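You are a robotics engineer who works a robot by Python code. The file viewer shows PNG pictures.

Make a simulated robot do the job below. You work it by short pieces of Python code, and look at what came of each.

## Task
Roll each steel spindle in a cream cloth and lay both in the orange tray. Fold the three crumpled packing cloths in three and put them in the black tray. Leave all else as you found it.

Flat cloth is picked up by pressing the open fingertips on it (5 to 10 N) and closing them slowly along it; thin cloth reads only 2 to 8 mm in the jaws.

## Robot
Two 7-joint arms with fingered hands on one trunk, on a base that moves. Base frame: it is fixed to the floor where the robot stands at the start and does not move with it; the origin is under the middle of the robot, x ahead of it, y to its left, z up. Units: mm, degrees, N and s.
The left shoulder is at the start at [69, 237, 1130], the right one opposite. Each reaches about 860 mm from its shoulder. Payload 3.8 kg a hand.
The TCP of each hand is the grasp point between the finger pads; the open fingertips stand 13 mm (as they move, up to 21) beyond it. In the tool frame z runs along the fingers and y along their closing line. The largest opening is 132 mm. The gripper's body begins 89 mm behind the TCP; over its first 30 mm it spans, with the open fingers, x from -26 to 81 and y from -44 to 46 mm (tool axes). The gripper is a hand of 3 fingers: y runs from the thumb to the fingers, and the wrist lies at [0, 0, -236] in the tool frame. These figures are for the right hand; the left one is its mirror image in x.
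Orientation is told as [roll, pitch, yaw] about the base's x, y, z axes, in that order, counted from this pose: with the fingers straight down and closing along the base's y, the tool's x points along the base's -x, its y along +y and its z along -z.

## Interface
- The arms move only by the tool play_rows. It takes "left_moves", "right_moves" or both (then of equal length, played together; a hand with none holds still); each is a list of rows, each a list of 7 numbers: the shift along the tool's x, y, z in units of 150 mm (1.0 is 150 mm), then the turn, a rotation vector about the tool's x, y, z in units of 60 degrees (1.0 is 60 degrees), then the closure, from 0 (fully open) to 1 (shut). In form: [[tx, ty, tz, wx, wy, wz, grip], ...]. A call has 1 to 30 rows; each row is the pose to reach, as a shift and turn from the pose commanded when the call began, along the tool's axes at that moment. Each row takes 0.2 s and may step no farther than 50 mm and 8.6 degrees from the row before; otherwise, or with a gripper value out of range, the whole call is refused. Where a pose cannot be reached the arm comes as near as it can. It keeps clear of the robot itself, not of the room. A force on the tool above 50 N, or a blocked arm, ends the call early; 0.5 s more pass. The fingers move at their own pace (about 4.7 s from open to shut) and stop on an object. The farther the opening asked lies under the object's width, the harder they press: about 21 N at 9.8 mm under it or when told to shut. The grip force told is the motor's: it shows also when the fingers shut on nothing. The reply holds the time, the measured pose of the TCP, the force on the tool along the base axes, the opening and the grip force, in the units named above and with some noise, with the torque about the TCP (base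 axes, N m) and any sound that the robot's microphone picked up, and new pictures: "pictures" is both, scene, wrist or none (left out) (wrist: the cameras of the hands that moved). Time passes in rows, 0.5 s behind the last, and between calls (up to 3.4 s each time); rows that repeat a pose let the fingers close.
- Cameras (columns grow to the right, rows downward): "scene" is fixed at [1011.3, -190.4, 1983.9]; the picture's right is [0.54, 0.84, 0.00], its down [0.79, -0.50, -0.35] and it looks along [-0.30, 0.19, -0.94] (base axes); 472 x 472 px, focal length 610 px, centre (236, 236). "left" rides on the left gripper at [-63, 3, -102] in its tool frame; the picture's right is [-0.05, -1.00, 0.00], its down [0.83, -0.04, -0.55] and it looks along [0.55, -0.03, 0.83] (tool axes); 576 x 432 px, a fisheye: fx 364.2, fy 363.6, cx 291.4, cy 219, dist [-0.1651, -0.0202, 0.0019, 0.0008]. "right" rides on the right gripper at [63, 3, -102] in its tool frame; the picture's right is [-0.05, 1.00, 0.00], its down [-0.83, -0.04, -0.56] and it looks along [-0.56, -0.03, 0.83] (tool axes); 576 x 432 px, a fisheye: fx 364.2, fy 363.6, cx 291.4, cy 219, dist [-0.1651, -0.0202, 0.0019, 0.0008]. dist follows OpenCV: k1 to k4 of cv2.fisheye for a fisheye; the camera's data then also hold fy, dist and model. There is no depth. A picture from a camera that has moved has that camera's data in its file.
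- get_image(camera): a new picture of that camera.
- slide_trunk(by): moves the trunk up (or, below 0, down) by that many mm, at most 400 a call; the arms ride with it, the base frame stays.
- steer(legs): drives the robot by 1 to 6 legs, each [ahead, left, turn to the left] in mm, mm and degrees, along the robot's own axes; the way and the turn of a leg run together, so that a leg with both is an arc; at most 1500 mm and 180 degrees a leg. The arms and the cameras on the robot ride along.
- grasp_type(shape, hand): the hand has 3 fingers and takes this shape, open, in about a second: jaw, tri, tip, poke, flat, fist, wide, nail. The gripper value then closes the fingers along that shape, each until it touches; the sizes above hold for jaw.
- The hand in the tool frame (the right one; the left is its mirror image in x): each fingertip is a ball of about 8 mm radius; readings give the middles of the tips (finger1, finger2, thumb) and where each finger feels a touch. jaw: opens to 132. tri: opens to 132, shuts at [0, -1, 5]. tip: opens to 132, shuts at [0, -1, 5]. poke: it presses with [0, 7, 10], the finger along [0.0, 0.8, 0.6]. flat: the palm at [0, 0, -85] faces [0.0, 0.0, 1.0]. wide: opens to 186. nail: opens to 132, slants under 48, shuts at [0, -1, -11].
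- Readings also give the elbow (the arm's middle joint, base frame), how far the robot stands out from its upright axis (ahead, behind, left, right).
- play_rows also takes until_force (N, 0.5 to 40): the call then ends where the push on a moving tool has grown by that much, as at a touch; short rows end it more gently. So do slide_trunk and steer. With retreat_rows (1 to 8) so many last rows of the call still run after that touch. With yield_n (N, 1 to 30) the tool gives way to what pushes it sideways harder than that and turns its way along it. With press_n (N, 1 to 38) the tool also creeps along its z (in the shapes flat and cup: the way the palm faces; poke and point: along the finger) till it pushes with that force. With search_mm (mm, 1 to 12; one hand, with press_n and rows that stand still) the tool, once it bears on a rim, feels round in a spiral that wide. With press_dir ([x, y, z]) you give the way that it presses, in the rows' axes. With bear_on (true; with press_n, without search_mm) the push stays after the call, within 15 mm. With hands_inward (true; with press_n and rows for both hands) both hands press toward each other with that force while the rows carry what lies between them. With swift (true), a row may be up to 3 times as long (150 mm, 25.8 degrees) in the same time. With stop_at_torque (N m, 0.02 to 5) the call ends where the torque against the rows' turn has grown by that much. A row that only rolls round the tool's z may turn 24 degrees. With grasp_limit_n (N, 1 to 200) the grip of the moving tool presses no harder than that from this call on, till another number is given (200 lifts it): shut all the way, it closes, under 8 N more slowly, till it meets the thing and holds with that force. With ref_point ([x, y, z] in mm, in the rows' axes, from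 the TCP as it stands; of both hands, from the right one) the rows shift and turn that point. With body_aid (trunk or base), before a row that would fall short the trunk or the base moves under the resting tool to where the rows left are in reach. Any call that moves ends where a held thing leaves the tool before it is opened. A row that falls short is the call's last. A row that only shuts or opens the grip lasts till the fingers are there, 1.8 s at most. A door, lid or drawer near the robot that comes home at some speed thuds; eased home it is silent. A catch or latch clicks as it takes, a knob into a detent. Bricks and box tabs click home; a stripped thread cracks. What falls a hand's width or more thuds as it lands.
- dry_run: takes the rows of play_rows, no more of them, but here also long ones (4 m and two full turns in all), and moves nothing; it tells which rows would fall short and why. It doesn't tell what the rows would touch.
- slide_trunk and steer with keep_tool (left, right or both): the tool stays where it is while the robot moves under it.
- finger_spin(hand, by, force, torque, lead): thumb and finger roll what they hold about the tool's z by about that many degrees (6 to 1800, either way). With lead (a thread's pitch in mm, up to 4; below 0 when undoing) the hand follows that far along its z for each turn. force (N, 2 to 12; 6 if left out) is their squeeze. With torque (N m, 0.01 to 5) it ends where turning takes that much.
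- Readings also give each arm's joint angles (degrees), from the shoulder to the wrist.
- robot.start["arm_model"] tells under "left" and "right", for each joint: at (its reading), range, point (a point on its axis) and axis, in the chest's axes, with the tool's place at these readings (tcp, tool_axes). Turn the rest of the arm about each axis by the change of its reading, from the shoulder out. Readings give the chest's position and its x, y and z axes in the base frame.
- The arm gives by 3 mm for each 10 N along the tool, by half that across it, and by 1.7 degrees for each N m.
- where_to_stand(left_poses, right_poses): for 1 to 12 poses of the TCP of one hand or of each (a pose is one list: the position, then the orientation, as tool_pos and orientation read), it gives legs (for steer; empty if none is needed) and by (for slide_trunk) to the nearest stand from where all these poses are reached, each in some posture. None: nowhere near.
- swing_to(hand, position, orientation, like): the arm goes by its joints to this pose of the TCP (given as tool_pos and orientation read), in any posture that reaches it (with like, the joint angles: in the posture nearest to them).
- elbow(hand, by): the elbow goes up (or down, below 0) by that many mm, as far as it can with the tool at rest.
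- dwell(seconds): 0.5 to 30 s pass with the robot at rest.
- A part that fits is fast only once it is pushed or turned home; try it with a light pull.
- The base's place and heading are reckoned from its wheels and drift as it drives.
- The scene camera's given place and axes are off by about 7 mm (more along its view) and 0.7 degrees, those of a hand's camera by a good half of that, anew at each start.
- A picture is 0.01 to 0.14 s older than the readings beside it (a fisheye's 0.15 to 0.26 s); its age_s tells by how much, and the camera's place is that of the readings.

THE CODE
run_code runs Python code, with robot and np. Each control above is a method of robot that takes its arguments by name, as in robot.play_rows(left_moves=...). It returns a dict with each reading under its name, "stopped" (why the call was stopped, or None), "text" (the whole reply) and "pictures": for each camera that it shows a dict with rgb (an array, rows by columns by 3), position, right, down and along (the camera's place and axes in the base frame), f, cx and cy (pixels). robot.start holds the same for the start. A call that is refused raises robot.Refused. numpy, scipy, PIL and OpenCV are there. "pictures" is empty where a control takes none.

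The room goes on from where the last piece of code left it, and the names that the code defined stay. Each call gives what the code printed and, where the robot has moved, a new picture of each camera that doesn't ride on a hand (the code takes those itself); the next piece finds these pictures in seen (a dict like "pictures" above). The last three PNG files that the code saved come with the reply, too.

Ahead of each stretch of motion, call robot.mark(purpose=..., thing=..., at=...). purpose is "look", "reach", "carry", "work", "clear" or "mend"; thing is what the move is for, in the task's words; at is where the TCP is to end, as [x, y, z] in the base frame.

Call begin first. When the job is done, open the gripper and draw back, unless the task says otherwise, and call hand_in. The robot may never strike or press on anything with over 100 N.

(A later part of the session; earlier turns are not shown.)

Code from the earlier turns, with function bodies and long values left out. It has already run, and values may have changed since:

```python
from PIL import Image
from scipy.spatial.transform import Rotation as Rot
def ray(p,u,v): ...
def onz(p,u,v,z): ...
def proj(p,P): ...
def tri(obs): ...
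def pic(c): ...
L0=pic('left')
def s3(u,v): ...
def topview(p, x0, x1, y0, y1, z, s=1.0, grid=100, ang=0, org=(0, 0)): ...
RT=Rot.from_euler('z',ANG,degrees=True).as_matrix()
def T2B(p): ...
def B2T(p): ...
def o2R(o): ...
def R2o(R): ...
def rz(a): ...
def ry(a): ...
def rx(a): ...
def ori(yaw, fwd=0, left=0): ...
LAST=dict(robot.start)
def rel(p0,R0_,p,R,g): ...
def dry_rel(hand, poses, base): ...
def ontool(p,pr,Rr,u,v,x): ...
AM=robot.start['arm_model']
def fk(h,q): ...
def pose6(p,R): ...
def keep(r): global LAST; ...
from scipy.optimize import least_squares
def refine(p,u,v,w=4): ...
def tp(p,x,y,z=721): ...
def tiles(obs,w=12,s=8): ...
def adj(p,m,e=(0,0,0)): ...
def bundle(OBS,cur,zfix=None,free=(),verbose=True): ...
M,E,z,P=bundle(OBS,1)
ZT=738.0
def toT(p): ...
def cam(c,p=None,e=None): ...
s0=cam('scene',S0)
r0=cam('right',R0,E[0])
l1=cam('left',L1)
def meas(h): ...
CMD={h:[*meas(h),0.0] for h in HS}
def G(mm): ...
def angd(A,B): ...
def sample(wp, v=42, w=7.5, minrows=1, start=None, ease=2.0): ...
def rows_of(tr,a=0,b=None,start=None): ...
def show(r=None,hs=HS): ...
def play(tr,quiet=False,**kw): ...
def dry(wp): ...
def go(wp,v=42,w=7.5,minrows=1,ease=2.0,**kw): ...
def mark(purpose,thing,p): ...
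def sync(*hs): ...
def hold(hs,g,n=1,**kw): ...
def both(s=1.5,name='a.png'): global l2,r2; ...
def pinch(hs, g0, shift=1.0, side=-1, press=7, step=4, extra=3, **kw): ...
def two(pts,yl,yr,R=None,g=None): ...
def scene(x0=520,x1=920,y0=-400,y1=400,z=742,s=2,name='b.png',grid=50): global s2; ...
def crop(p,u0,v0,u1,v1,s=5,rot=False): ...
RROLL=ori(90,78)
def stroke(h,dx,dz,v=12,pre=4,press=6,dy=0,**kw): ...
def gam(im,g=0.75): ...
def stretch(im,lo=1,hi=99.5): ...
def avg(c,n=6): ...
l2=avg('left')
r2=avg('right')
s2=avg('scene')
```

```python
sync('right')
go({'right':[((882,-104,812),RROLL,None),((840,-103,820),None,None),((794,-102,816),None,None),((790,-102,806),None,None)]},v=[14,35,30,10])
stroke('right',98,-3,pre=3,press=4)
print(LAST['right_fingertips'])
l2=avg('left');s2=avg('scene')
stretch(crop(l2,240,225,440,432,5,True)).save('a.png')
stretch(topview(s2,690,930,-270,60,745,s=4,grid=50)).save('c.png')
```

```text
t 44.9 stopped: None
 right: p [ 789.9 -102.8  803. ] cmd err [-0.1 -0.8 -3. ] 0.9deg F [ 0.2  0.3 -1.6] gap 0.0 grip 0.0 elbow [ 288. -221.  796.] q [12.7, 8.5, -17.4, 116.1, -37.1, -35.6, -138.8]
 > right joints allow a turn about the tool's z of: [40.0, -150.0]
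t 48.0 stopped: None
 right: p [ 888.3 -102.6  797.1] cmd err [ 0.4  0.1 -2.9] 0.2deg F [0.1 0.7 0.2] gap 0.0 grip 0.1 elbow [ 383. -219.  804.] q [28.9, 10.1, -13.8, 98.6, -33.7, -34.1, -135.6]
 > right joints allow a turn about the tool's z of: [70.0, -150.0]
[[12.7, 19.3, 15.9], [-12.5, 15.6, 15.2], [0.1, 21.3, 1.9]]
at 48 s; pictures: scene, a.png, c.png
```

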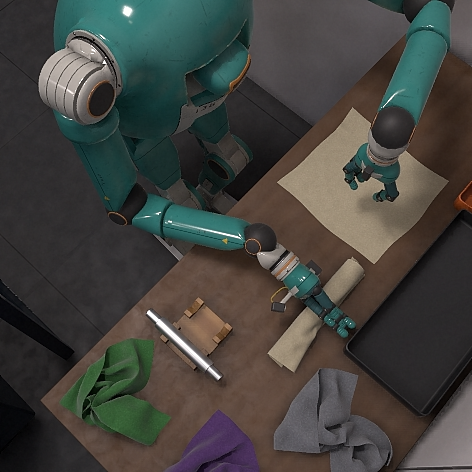

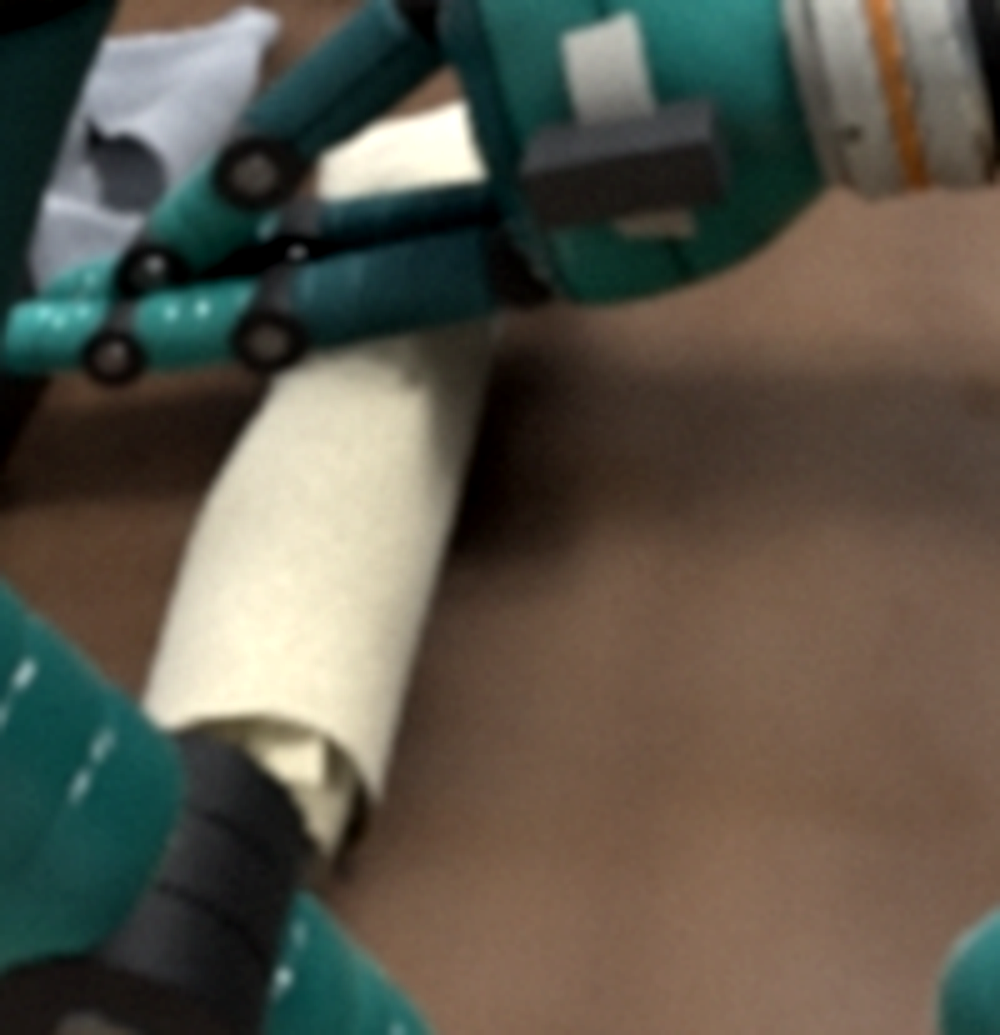

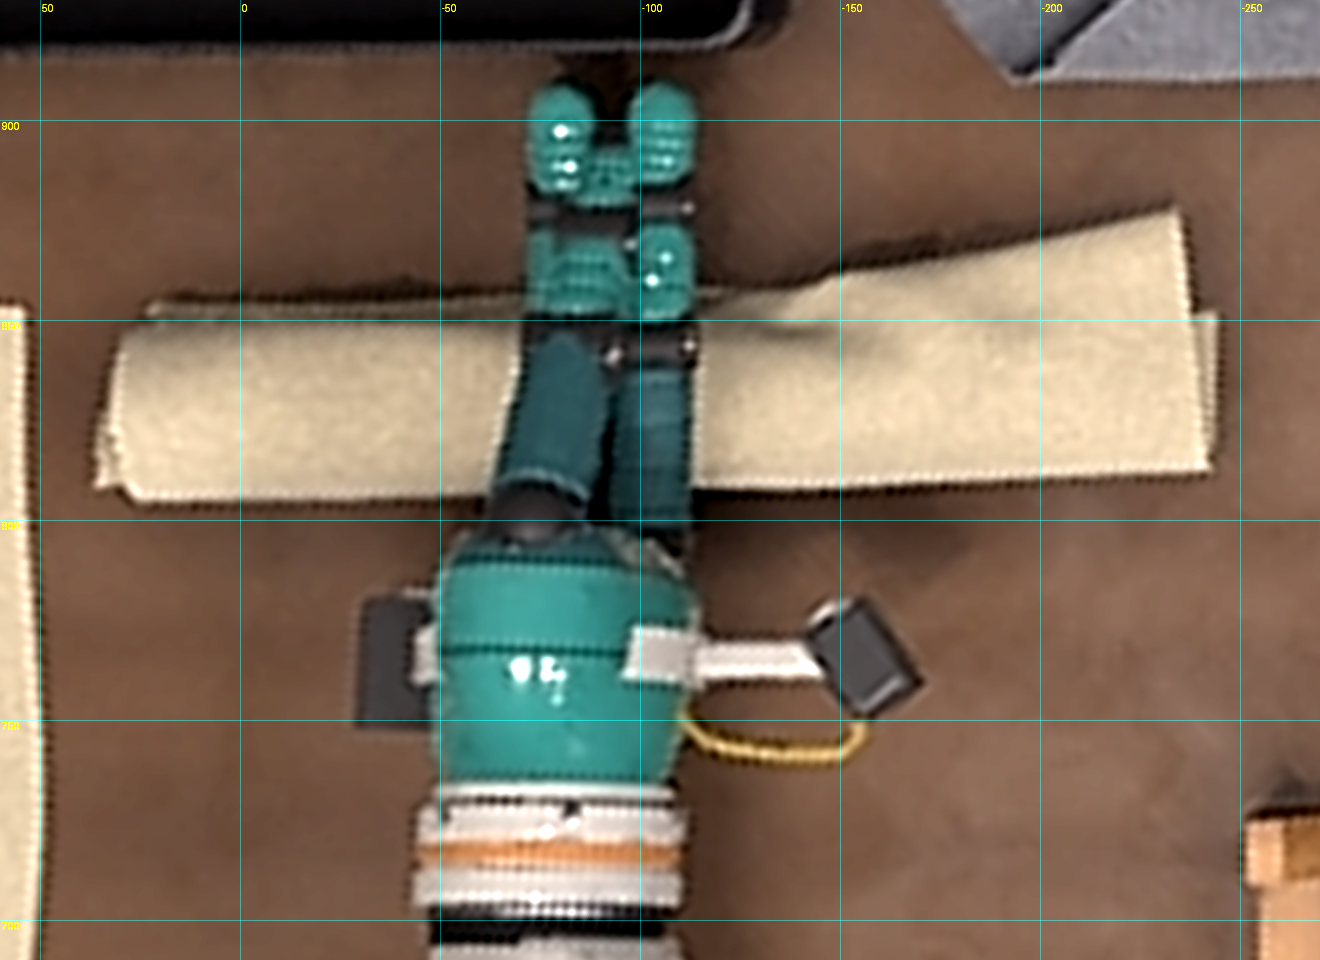

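```python
sync('right')
go({'right':[((885,-103,816),RROLL,None),((855,-104,822),None,None),((826,-106,818),None,None),((823,-106,805),None,None)]},v=[14,30,25,10])
stroke('right',66,-3,pre=3,press=5,v=11)
print(LAST['right_fingertips'])
l2=avg('left');s2=avg('scene');r2=avg('right')
stretch(crop(l2,240,225,440,432,4,True)).save('a.png')
stretch(topview(s2,690,930,-270,60,745,s=4,grid=50)).save('c.png')
Image.fromarray(r2['rgb']).rotate(-90,expand=True).save('b.png')
```

```text
t 49.7 stopped: None
 right: p [ 822.7 -106.5  804.3] cmd err [-0.3 -0.5 -0.7] 0.3deg F [ 0.   0.4 -1.4] gap 126.0 grip 0.2 elbow [ 325. -229.  796.] q [18.7, 10.7, -16.6, 111.9, -34.3, -37.7, -138.1]
 > right joints allow a turn about the tool's z of: [50.0, -150.0]
t 52.5 stopped: None
 right: p [ 888.7 -105.9  798.7] cmd err [-0.   0.6 -2.6] 0.1deg F [0.  0.8 1.3] gap 0.0 grip 0.1 elbow [ 386. -226.  805.] q [29.2, 11.5, -14.4, 99.3, -32.6, -35.3, -135.4]
 > right joints allow a turn about the tool's z of: [70.0, -150.0]
[[11.7, 15.7, 15.6], [-11.2, 15.1, 14.7], [-1.2, 21.4, 2.5]]
at 52 s; pictures: scene, a.png, c.png, b.png
```

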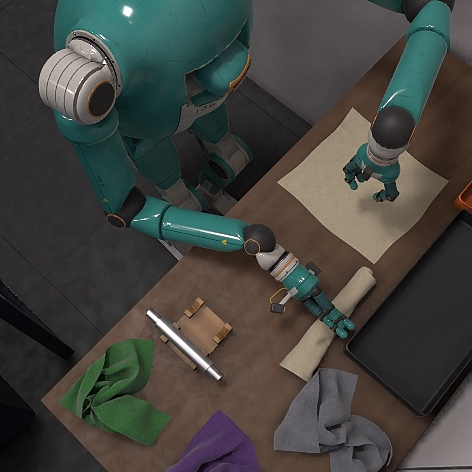

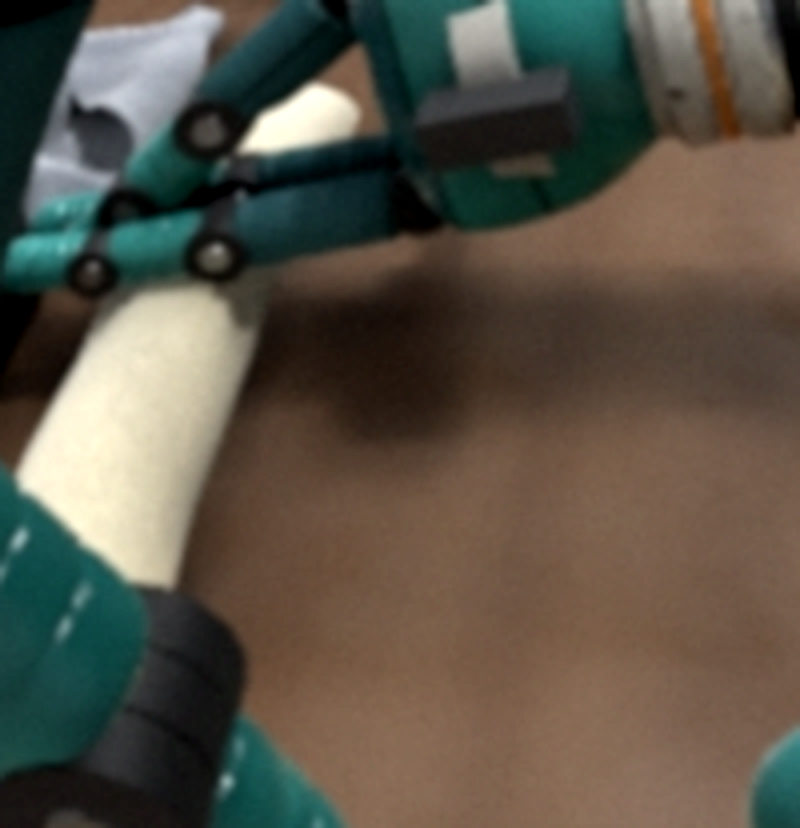

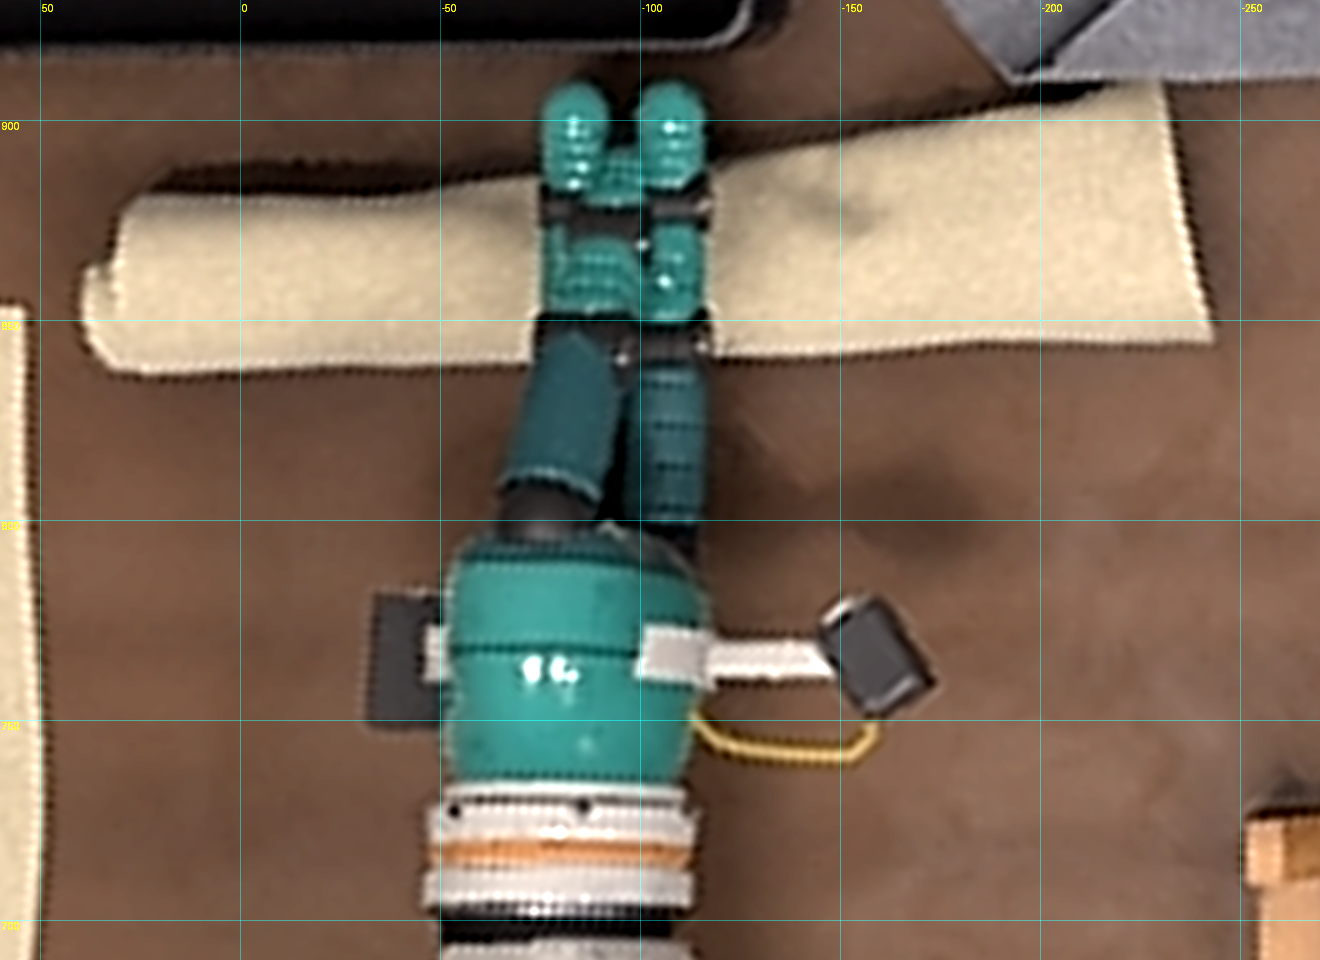

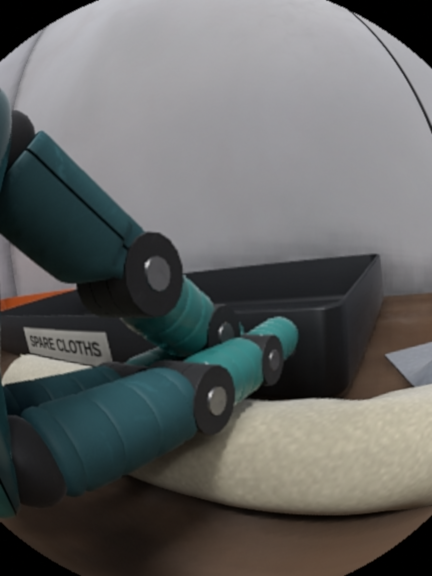

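```python
l0=cam('left',L0,E[0])
for nm,p,pts in [('l0',l0,[(133,90),(165,180),(215,310),(270,400)]),('r0',r0,[s3(1585,320),s3(1560,160),s3(1495,5)]),('l1',l1,[((1140-864)/1.5,345/1.5),((1175-864)/1.5,520/1.5),((1210-864)/1.5,640/1.5)])]:
    print(nm,[onz(p,*a,0).round(0)[:2].tolist() for a in pts])
print('table left end',onz(s0,*s3(1238,82),ZT).round(0),onz(s0,*s3(1415,207),ZT).round(0),onz(l1,(930-864)/1.5,322/1.5,ZT).round(0))
def chest(): return RT.T@np.array(LAST['chest axes']).T,B2T(LAST['chest position'])
def ik(h,p,R,q0,wq=1e-3,qpref=None,ch=None):
    C,cp=ch or chest();pc=C.T@(np.array(p,float)-cp);Rc=C.T@R;rg=np.array(AM[h]['range'])
    qp=np.array(q0 if qpref is None else qpref,float)
    def f(q):
        a,B,_=fk(h,q);return np.r_[a-pc,np.degrees(Rot.from_matrix(Rc.T@B).as_rotvec())*3,(q-qp)*wq]
    s=least_squares(f,np.clip(q0,rg[:,0]+.01,rg[:,1]-.01),bounds=(rg[:,0],rg[:,1]))
    return s.x,C@fk(h,s.x)[2][3]+cp,np.linalg.norm(s.fun[:6])
def ikpath(h,poses,q=None,ch=None,verbose=True):
    q=np.array(LAST[h+'_joint angles'] if q is None else q);out=[]
    for p,R in poses:
        q,e,err=ik(h,p,R,q,.03,ch=ch);out.append((q,e,err))
    return out
# check the least-change model against what the left arm really did
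qs=[90.5,67.8,-51.2,114.1,-84.8,101.7,-23.0]
st={'left':[np.array([702,257,962.]),ori(0),0]}
tr=sample({'left':[((615,150,870),ori(90),None),((607,-25,763),None,None),((742,130,850),None,None)]},start=st)
o=ikpath('left',[(p,R) for p,R,g in tr['left']],qs)
for (p,R,g),(q,e,err) in list(zip(tr['left'],o))[::2]+[(tr['left'][-1],o[-1])]: print(p.round(0),e.round(0),q.round(0),round(err,1))
tr=sample({'left':[((780,330,870),None,None),((606,268,790),None,None),((606,268,752),None,None),((700,268,800),None,None)]})
o=ikpath('left',[(p,R) for p,R,g in tr['left']])
for (p,R,g),(q,e,err) in list(zip(tr['left'],o)): print(p.round(0),e.round(0),q.round(0),round(err,1))
```

```text
l0 [[466.0, 624.0], [107.0, 614.0], [-558.0, 652.0], [-1523.0, 643.0]]
r0 [[838.0, 618.0], [592.0, 638.0], [335.0, 626.0]]
l1 [[-13.0, 625.0], [-767.0, 617.0], [-2069.0, 613.0]]
table left end [535. 617. 738.] [716. 613. 738.] [537. 616. 738.]
[698. 257. 962.] [ 559.  514. 1136.] [ 91.  68. -51. 115. -85. 102. -20.] 0.0
[684. 254. 960.] [ 556.  518. 1136.] [ 90.  69. -51. 118. -84. 101.  -8.] 0.0
[671. 249. 954.] [ 555.  519. 1135.] [ 90.  69. -51. 121. -84. 100.   5.] 0.0
[658. 241. 947.] [ 557.  517. 1132.] [ 90.  69. -52. 124. -84.  99.  18.] 0.0
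[647. 230. 937.] [ 561.  512. 1127.] [ 89.  67. -53. 126. -85.  98.  32.] 0.0
[638. 216. 925.] [ 568.  504. 1120.] [ 89.  65. -55. 128. -87.  98.  45.] 0.0
[630. 200. 911.] [ 577.  493. 1110.] [ 89.  62. -57. 129. -89.  97.  59.] 0.0
[623. 183. 897.] [ 587.  478. 1098.] [ 88.  58. -59. 129. -92.  97.  72.] 0.0
[618. 164. 881.] [ 597.  460. 1085.] [ 88.  54. -61. 129. -95.  97.  85.] 0.0
[614. 140. 863.] [ 606.  438. 1070.] [ 88.  49. -63. 127. -98.  97.  94.] 0.0
[611.  85. 829.] [ 621.  384. 1044.] [  88.   38.  -68.  120. -104.   96.   98.] 0.0
[608.  20. 789.] [ 626.  318. 1019.] [  88.   26.  -73.  109. -110.   93.   99.] 0.0
[607. -22. 765.] [ 622.  277. 1006.] [  88.   19.  -75.  100. -112.   91.   98.] 0.0
[613. -21. 765.] [ 622.  278. 1008.] [  88.   19.  -75.   99. -112.   91.   97.] 0.0
[638.   1. 777.] [ 627.  300. 1018.] [  89.   23.  -73.  100. -110.   91.   93.] 0.0
[679.  44. 801.] [ 630.  339. 1038.] [  90.   31.  -70.  100. -106.   91.   86.] 0.0
[729. 110. 838.] [ 625.  390. 1066.] [  91.   41.  -66.   99. -101.   93.   75.] 0.0
[742. 130. 850.] [ 622.  404. 1075.] [  91.   44.  -64.   98. -100.   93.   72.] 0.0
[750. 154. 854.] [ 615.  421. 1074.] [  90.   46.  -62.   98. -100.   94.   69.] 0.0
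[762. 200. 861.] [ 601.  452. 1082.] [ 88.  53. -61.  99. -98.  94.  63.] 0.0
[771. 241. 865.] [ 586.  477. 1089.] [ 87.  58. -60.  98. -97.  93.  57.] 0.0
[776. 276. 868.] [ 573.  496. 1095.] [ 85.  62. -59.  97. -96.  92.  53.] 0.0
[779. 304. 869.] [ 562.  510. 1099.] [ 84.  65. -58.  97. -95.  92.  49.] 0.0
[780. 322. 870.] [ 554.  518. 1102.] [ 83.  67. -58.  96. -95.  91.  47.] 0.0
[780. 330. 870.] [ 550.  522. 1103.] [ 83.  68. -57.  96. -95.  91.  45.] 0.0
[773. 327. 868.] [ 548.  525. 1103.] [ 83.  68. -57.  98. -95.  91.  47.] 0.0
[748. 319. 862.] [ 539.  533. 1102.] [ 81.  70. -57. 104. -95.  90.  51.] 0.0
[713. 306. 852.] [ 529.  542. 1099.] [ 78.  72. -57. 113. -96.  89.  58.] 0.0
[673. 292. 839.] [ 520.  548. 1094.] [ 76.  73. -58. 121. -98.  87.  65.] 0.0
[638. 279. 823.] [ 515.  551. 1085.] [  73.   73.  -59.  128. -101.   86.   71.] 0.0
[613. 270. 805.] [ 513.  550. 1072.] [  71.   72.  -61.  132. -105.   86.   76.] 0.0
[606. 268. 785.] [ 511.  548. 1060.] [  68.   71.  -63.  132. -109.   84.   77.] 0.0
[606. 268. 752.] [ 509.  545. 1042.] [  66.   68.  -65.  130. -114.   82.   76.] 0.0
[615. 268. 753.] [ 511.  543. 1043.] [  66.   68.  -65.  128. -113.   82.   75.] 0.0
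[640. 268. 761.] [ 520.  537. 1046.] [  68.   67.  -64.  124. -110.   83.   71.] 0.0
[677. 268. 782.] [ 534.  528. 1056.] [  73.   66.  -62.  117. -106.   84.   67.] 0.0
[700. 268. 800.] [ 544.  521. 1064.] [  75.   65.  -61.  114. -103.   86.   64.] 0.0
at 52 s; pictures: none, as the robot has not moved
```

```python
def ik_elb(h,p,R,q0,ez,ch=None):
    C,cp=ch or chest();pc=C.T@(np.array(p,float)-cp);Rc=C.T@R;rg=np.array(AM[h]['range'])
    def f(q):
        a,B,pts=fk(h,q);return np.r_[a-pc,np.degrees(Rot.from_matrix(Rc.T@B).as_rotvec())*3,((C@pts[3]+cp)[2]-ez)*.1,(q-q0)*1e-4]
    s=least_squares(f,np.clip(q0,rg[:,0]+.01,rg[:,1]-.01),bounds=(rg[:,0],rg[:,1]))
    return s.x,C@fk(h,s.x)[2][3]+cp,np.linalg.norm(s.fun[:6])
q0=np.array(LAST['left_joint angles'])
for ez in (1040,1000,960,930,900):
    q,e,err=ik_elb('left',(606,274,765),ori(90),q0,ez);print(q.round(0),e.round(0),round(err,2))
    o=ikpath('left',[((606,274,752),ori(90)),((630,274,780),ori(90)),((670,274,800),ori(90)),((700,274,780),ori(90)),((720,300,850),ori(90))],q)
    print('   ',[(e.round(0).tolist(),int(q[5])) for q,e,_ in o])
wp={'right':[((880,-106,830),None,None),((780,-190,870),ori(70,45),None),((690,-330,870),ori(10,5),None),((681,-346,825),ori(0),None),((681,-346,771),None,None),((681,-346,830),None,None),((672,170,820),ori(90),None),((672,194,755),None,None),((606,114,755),None,None)]}
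tr=sample(wp);o=ikpath('right',[(p,R) for p,R,g in tr['right']])
for (p,R,g),(q,e,err) in list(zip(tr['right'],o))[::3]: print(p.round(0),e.round(0),q.round(0),round(err,1))
dry(wp)
```

```text
[  63.   69.  -60.  131. -112.   85.   74.] [ 500.  551. 1040.] 0.0
    [([499.0, 549.0, 1033.0], 83), ([510.0, 546.0, 1047.0], 85), ([526.0, 535.0, 1055.0], 87), ([536.0, 522.0, 1044.0], 86), ([534.0, 534.0, 1082.0], 91)]
[  54.   64.  -48.  130. -115.   93.   71.] [ 483.  547. 1000.] 0.0
    [([480.0, 545.0, 994.0], 91), ([496.0, 541.0, 1007.0], 93), ([516.0, 529.0, 1015.0], 95), ([525.0, 516.0, 1007.0], 93), ([531.0, 528.0, 1045.0], 99)]
[  46.   58.  -38.  130. -118.  101.   67.] [466. 535. 960.] 0.0
    [([462.0, 534.0, 955.0], 99), ([481.0, 529.0, 967.0], 102), ([506.0, 517.0, 977.0], 103), ([515.0, 505.0, 972.0], 101), ([527.0, 515.0, 1009.0], 106)]
[  42.   53.  -31.  130. -122.  107.   63.] [453. 521. 930.] 0.0
    [([448.0, 520.0, 926.0], 105), ([471.0, 514.0, 937.0], 108), ([498.0, 502.0, 949.0], 109), ([507.0, 492.0, 947.0], 106), ([525.0, 502.0, 983.0], 112)]
[  38.   46.  -25.  129. -126.  113.   58.] [439. 500. 900.] 0.0
    [([434.0, 501.0, 897.0], 111), ([460.0, 494.0, 907.0], 114), ([491.0, 486.0, 924.0], 114), ([500.0, 477.0, 925.0], 111), ([524.0, 495.0, 971.0], 114)]
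[ 884. -106.  819.] [ 388. -232.  806.] [  29.   13.  -15.  103.  -30.  -39. -137.] 0.0
[ 839. -130.  857.] [ 397. -247.  811.] [  30.   15.  -12.  121.  -11.  -68. -145.] 0.0
[ 787. -182.  870.] [ 412. -261.  819.] [  33.   17.    1.  131.    6.  -94. -146.] 0.0
[ 755. -222.  870.] [ 433. -253.  825.] [  37.   16.    9.  132.    8. -111. -139.] 0.0
[ 730. -261.  870.] [ 442. -376.  891.] [  37.   41.    2.  129.   34. -115. -101.] 0.0
[ 708. -298.  870.] [ 438. -424.  939.] [  37.   54.    3.  123.   53. -115.  -81.] 0.0
[ 689. -331.  870.] [ 430. -448.  970.] [  36.   61.    5.  114.   66. -115.  -69.] 0.0
[ 681. -346.  773.] [ 405. -437.  937.] [  30.   56.   -0.  107.   58. -107.  -67.] 0.0
[ 681. -339.  830.] [ 422. -445.  959.] [  34.   59.    2.  110.   64. -114.  -69.] 0.0
[ 679. -261.  830.] [ 456. -423.  952.] [  41.   56.   -9.  116.   65. -115.  -74.] 0.0
[ 677. -129.  828.] [ 528. -362.  950.] [  57.   47.  -29.  119.   65. -115.  -71.] 0.0
[674.  16. 826.] [ 589. -249.  953.] [  71.   29.  -44.  109.   61. -114.  -74.] 0.0
[672. 133. 823.] [ 608. -147.  976.] [  81.   14.  -53.   92.   59. -109.  -88.] 0.0
[672. 191. 767.] [596. -96. 973.] [  83.    5.  -59.   76.   56.  -99. -100.] 0.0
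[623. 138. 755.] [ 587. -155.  940.] [  75.   13.  -61.   96.   54. -103.  -92.] 0.0
DRY: ['right hand would fall short: row 7 (row 7: the arm would meet the other arm; short by 32.0 mm and 6.0 degrees; another posture of the arm reaches the last pose; with body_aid the robot looks for a place from which the rows are in reach)']
at 52 s; pictures: scene
```

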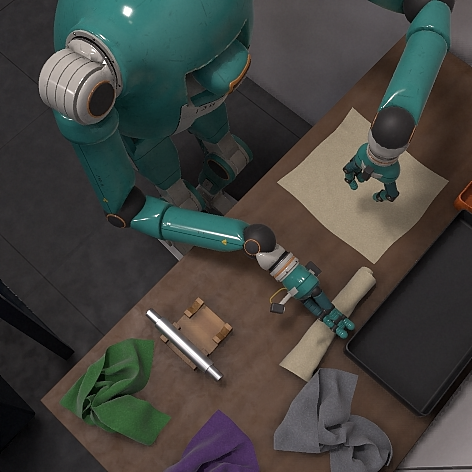

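```python
sync('right')
mark('clear','cream cloth',(860,-115,850))
go({'right':[((886,-106,822),RROLL,None),((860,-115,850),ori(88,70),None)]},v=[12,25])
r=keep(robot.grasp_type(shape='jaw',hand='right'));CMD['right'][2]=0.0
mark('reach','steel spindle',(681,-346,771))
r=keep(robot.steer(legs=[[0,-60,0]]));sync();show(r);print(B2T([*LAST['robot x, y, heading'][:2],0]),LAST['robot x, y, heading'])
both();scene()
```

```text
t 54.0 stopped: None
 right: p [ 859.4 -115.2  847.8] cmd err [-0.6 -0.2 -2.2] 0.3deg F [ 0.   0.  -1.8] gap 126.0 grip 0.2 elbow [ 400. -255.  814.] q [30.9, 17.2, -15.6, 114.9, -16.6, -57.7, -143.8]
 > right joints allow a turn about the tool's z of: [70.0, -150.0]
t 56.5 stopped: None
 left: p [742.2  69.5 850.2] cmd err [0. 0. 0.] 0.0deg F [0.1 0.1 0. ] gap 32.9 grip 0.0 elbow [ 623.  343. 1070.] q [90.4, 43.2, -63.3, 98.3, -100.9, 94.4, 71.8]
 right: p [ 859.7 -176.1  847.8] cmd err [0. 0. 0.] 0.0deg F [-0.   0.3 -1.9] gap 131.2 grip 0.1 elbow [ 399. -314.  814.] q [30.9, 17.2, -15.6, 114.9, -16.6, -57.6, -143.8]
[252.01364066   0.71057675   0.        ] [243.3, 65.7, 15.0]
at 56 s; pictures: scene, a.png, b.png
```

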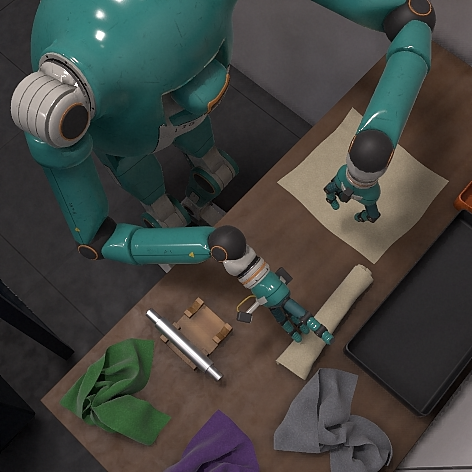

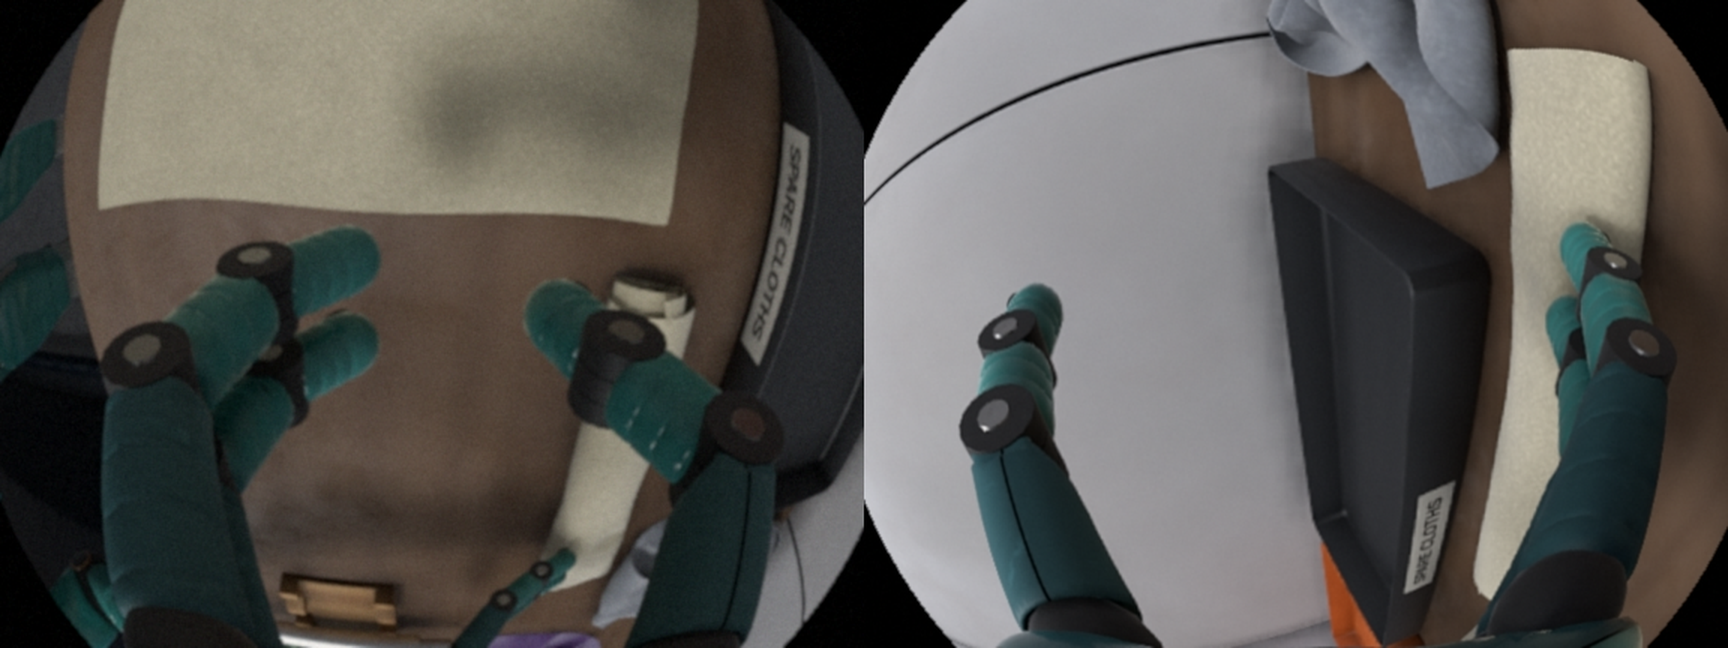

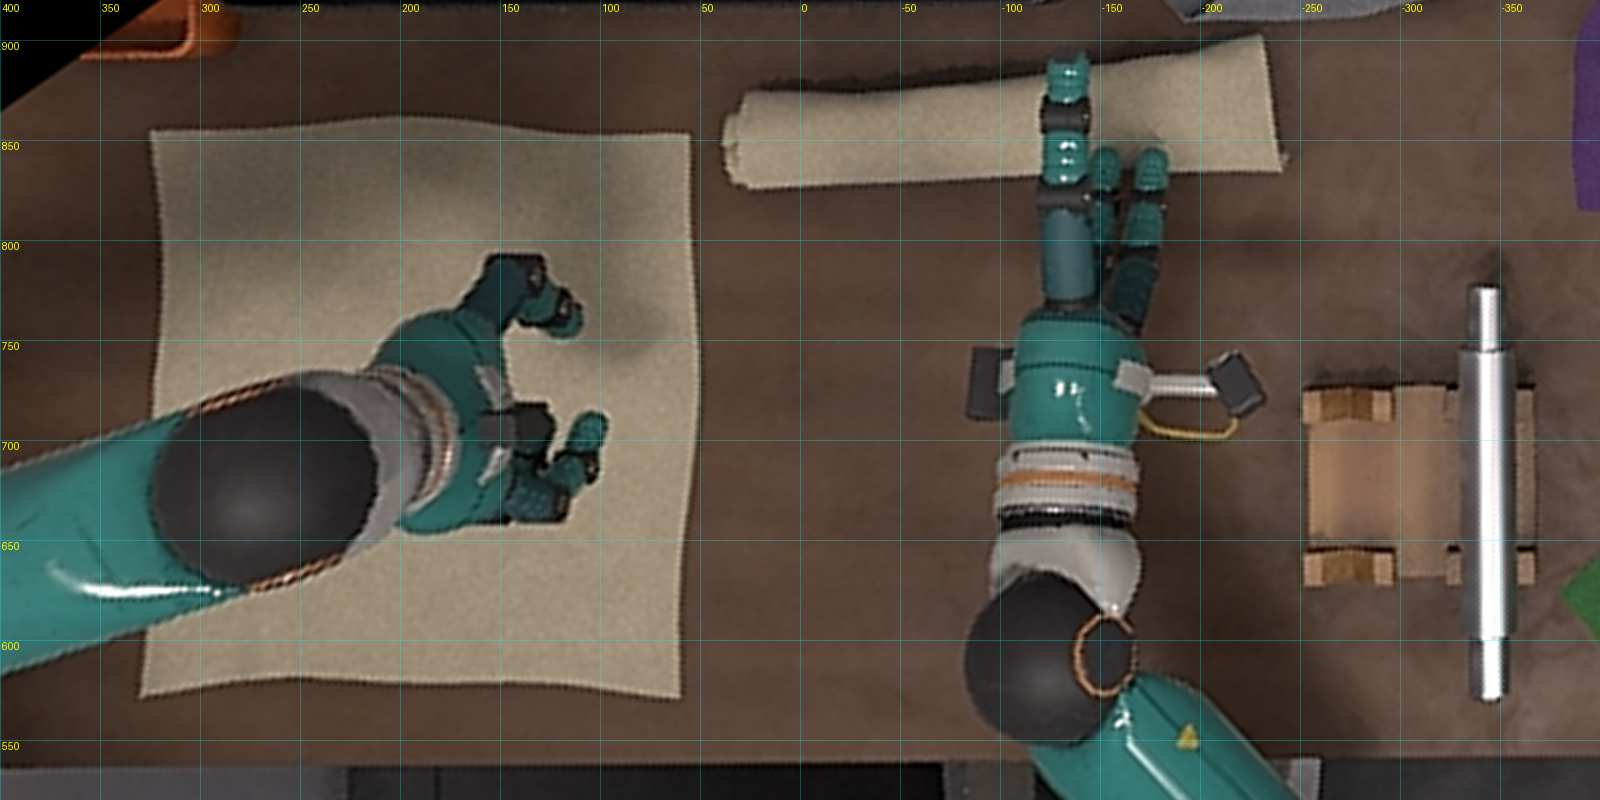

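```python
wp={'right':[((845,-182,875),ori(85,64),G(56)),((775,-240,890),ori(55,32),None),((695,-332,870),ori(8,3),None),((681,-346,822),ori(0),None)],
    'left':[((745,85,852),None,None),((770,200,862),None,None),((790,320,868),None,None),((792,335,868),None,None)]}
dry(wp)
go(wp,v=[18,35,35,22])
r2=cam('right');l2=cam('left')
Image.fromarray(np.hstack([np.array(topview(r2,550,820,-420,-240,770,s=3,grid=20)),np.array(topview(l2,530,935,-100,400,741,s=2,grid=50))])).save('b.png')
```

```text
DRY: ['every row is in reach']
t 60.9 stopped: None
 right: p [ 680.7 -346.4  821.5] cmd err [-0.3 -0.4 -0.5] 0.3deg F [-0.1 -0.3  0.3] gap 56.3 grip 0.0 elbow [ 444. -523. 1017.] q [42.3, 70.2, -19.3, 114.3, 73.8, -99.7, -47.9]
 left: p [791.4 334.9 867.6] cmd err [-0.6 -0.1 -0.4] 0.3deg F [ 0.3 -0.2 -0.3] gap 32.9 grip 0.0 elbow [ 530.  481. 1110.] q [80.4, 72.6, -56.6, 90.3, -93.7, 89.1, 34.9]
 > left joints allow a turn about the tool's z of: [200.0, -130.0]
 > right joints allow a turn about the tool's z of: [220.0, -120.0]
at 61 s; pictures: scene, b.png
```

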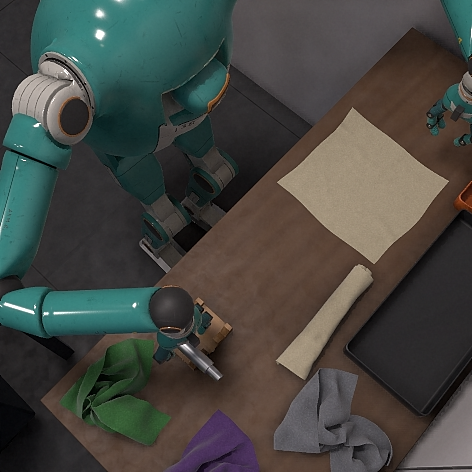

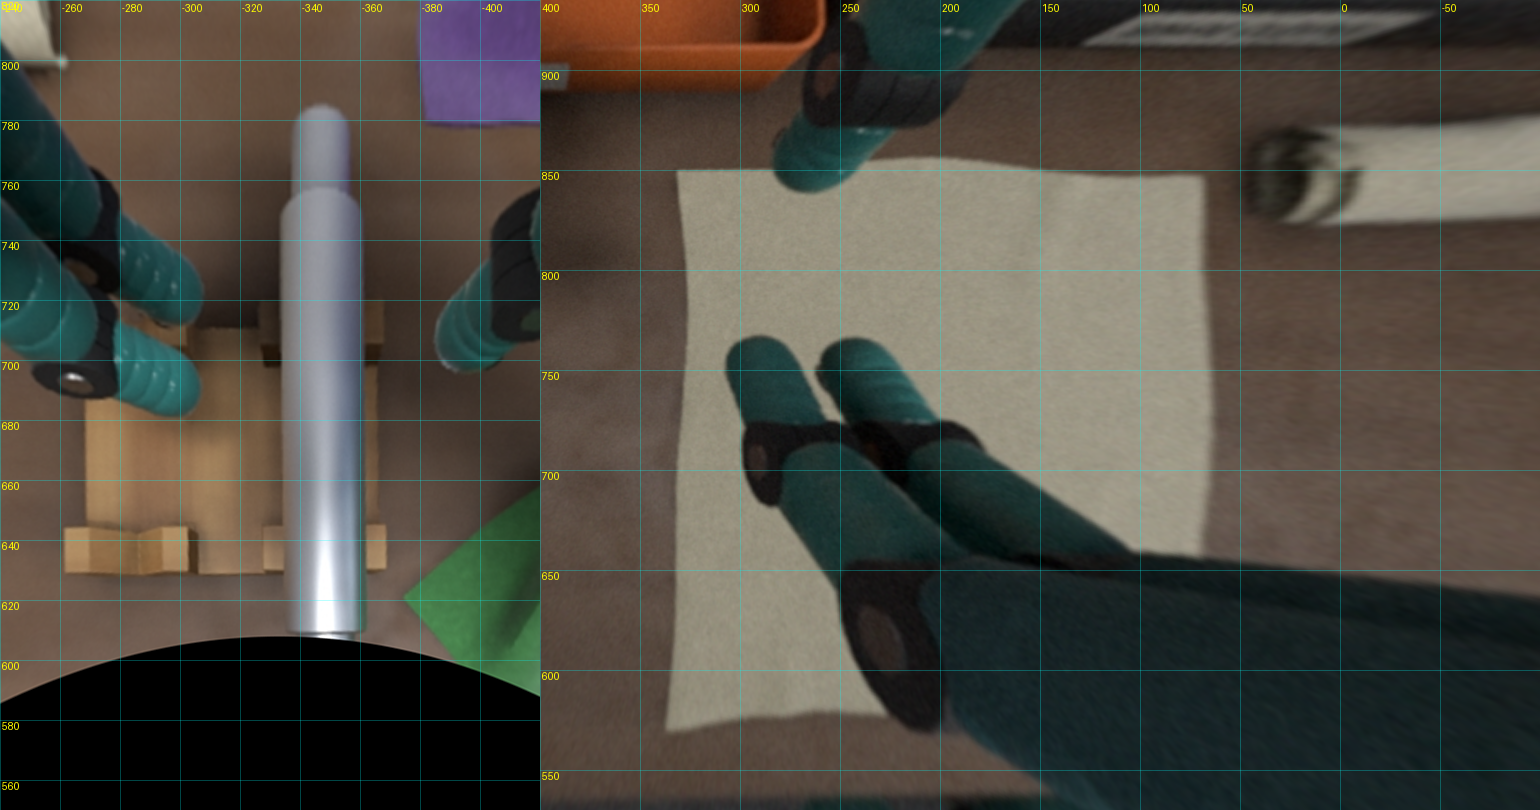

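```python
go({'right':[((680,-348,773),None,None)]},v=20,quiet=True)
hold('right',G(12),1)
mark('carry','steel spindle',(669,195,756))
wp={'right':[((680,-348,800),None,None),((680,-325,826),ori(4),None),((673,-60,830),ori(55),None),((669,170,812),ori(88),None),((669,195,772),ori(90),None)]}
dry(wp)
go(wp,v=[15,22,42,42,18])
r2=cam('right');l2=cam('left');s2=cam('scene')
Image.fromarray(np.hstack([np.array(topview(p,530,900,20,380,741,s=1.6,grid=50)) for p in (l2,r2,s2)])).save('b.png')
```

```text
t 63.5 stopped: None
 right: p [ 679.5 -348.7  771.8] cmd err [-0.5 -0.7 -1.2] 0.3deg F [-1.2 -2.2  0.1] gap 25.9 grip 21.0 elbow [ 435. -519.  997.] q [39.0, 67.5, -22.5, 111.6, 68.3, -94.6, -50.1]
 > right_touch: [[10.8, 12.9, 2.7], [-11.5, 12.9, 4.1], [0.1, -13.8, 2.2]]
 > right joints allow a turn about the tool's z of: [230.0, -120.0]
DRY: ['every row is in reach']
t 68.0 stopped: None
 right: p [669.3 194.7 771.2] cmd err [ 0.3 -0.3 -0.8] 0.2deg F [ 0.  -0.2 -8. ] gap 25.2 grip 21.0 elbow [ 597.  -94. 1030.] q [96.4, -3.0, -70.3, 59.5, 69.2, -87.8, -99.0]
 > right_touch: [[11.3, 14.3, 3.5], [-11.3, 12.5, 4.7], [0.2, -13.9, 2.3]]
 > right joints allow a turn about the tool's z of: [290.0, -70.0]
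at 68 s; pictures: scene, b.png
```

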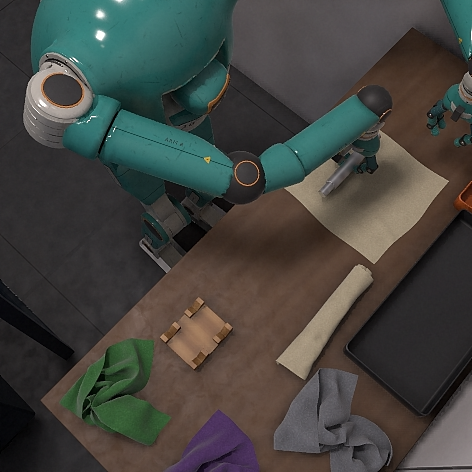

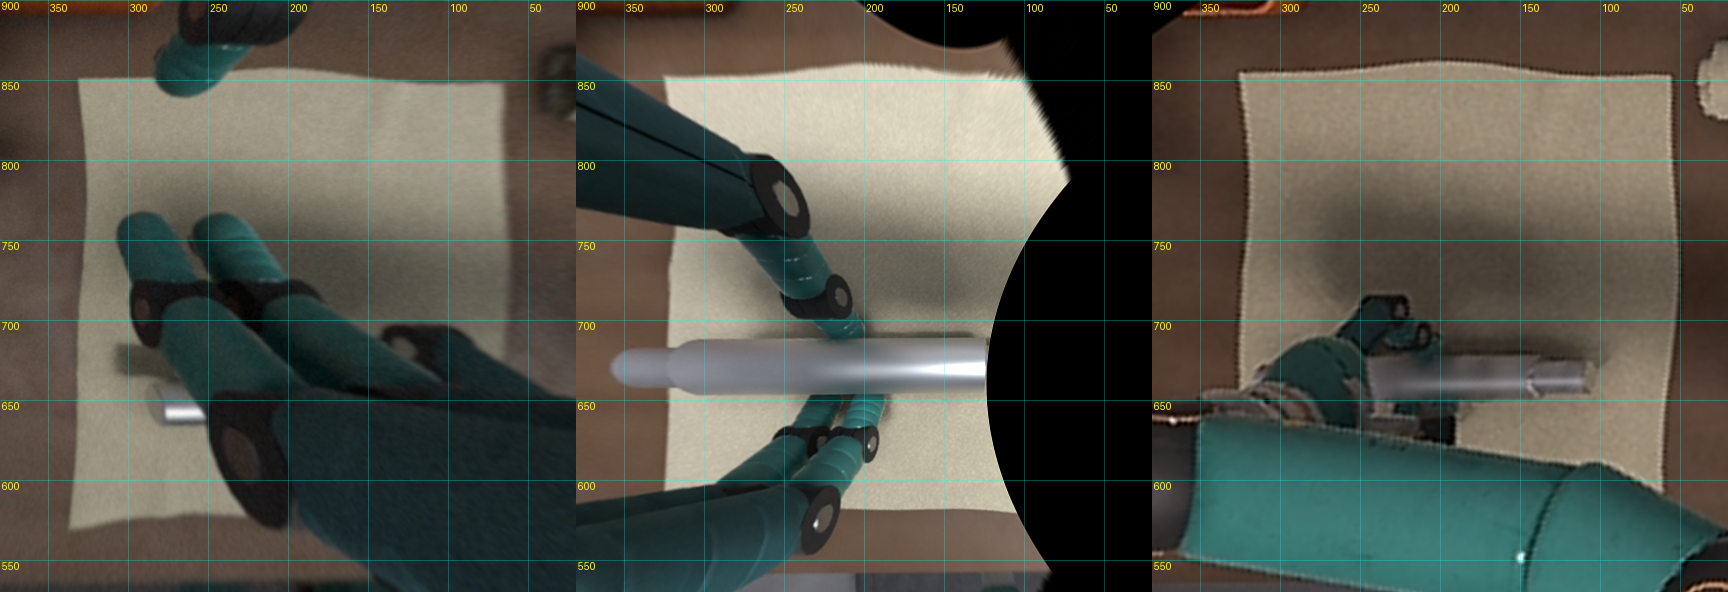

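```python
go({'right':[((670,191,762),None,None),((670,191,749),None,None)]},v=[6,4],ease=0,until_force=5)
p=meas('right')[0]
go({'right':[((670,191,p[2]-1.5),None,None)]},ease=0,quiet=True)
mark('clear','steel spindle',(670,191,792))
hold('right',G(43),2)
mark('reach','cream cloth',(609,111,755))
wp={'right':[((670,191,792),None,G(43)),((645,155,803),None,G(30)),((610,113,785),None,None),((609,111,763),None,None)],
    'left':[((770,333,862),None,G(30)),((690,310,835),None,None),((610,282,790),None,None),((604,280,763),None,None)]}
dry(wp)
go(wp,v=[22,35,35,15])
both()
Image.fromarray(np.hstack([np.array(topview(p,530,800,0,400,741,s=2,grid=50)) for p in (l2,r2)])).save('b.png')
```

```text
t 69.7 stopped: stopped in row 6 (right hand): the force on the tool changed by as much as was asked; the commanded pose now lies on the row's line, as far along as the tool got
 right: p [670.  190.6 755.7] cmd err [0. 0. 0.] 0.0deg F [ 0.1 -0.  -5.1] gap 23.1 grip 21.5 elbow [ 595.  -97. 1021.] q [94.8, -3.0, -71.2, 59.0, 68.2, -86.5, -99.6]
 > right_touch: [[11.4, 14.6, 3.8], [-11.9, 13.5, 3.0], [0.7, -13.5, 2.9]]
 > right joints allow a turn about the tool's z of: [290.0, -70.0]
 > stopped in row 6 (right hand): the force on the tool changed by as much as was asked; the commanded pose now lies on the row's line, as far along as the tool got
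t 72.5 stopped: None
 right: p [669.8 191.1 755.7] cmd err [-0.2  0.1  1.5] 0.0deg F [-0.2 -0.3 -0.1] gap 42.7 grip 0.0 elbow [ 594.  -96. 1021.] q [94.8, -3.1, -71.2, 58.8, 68.2, -86.5, -99.7]
 > right joints allow a turn about the tool's z of: [290.0, -70.0]
DRY: ['every row is in reach']
t 74.9 stopped: None
 right: p [608.6 111.7 762.5] cmd err [-0.4  0.7 -0.5] 0.2deg F [-0.  -0.1  0.4] gap 31.1 grip 0.1 elbow [ 615. -188.  995.] q [87.4, 12.3, -72.5, 93.1, 65.6, -93.0, -83.6]
 left: p [604.3 280.5 763.5] cmd err [0.3 0.5 0.5] 0.1deg F [ 0.1  0.1 -0.2] gap 30.4 grip 0.0 elbow [ 459.  525. 1089.] q [60.7, 82.5, -61.6, 130.9, -109.6, 74.5, 65.2]
 > left joints allow a turn about the tool's z of: [240.0, -110.0]
 > right joints allow a turn about the tool's z of: [270.0, -90.0]
at 75 s; pictures: scene, a.png, b.png
```

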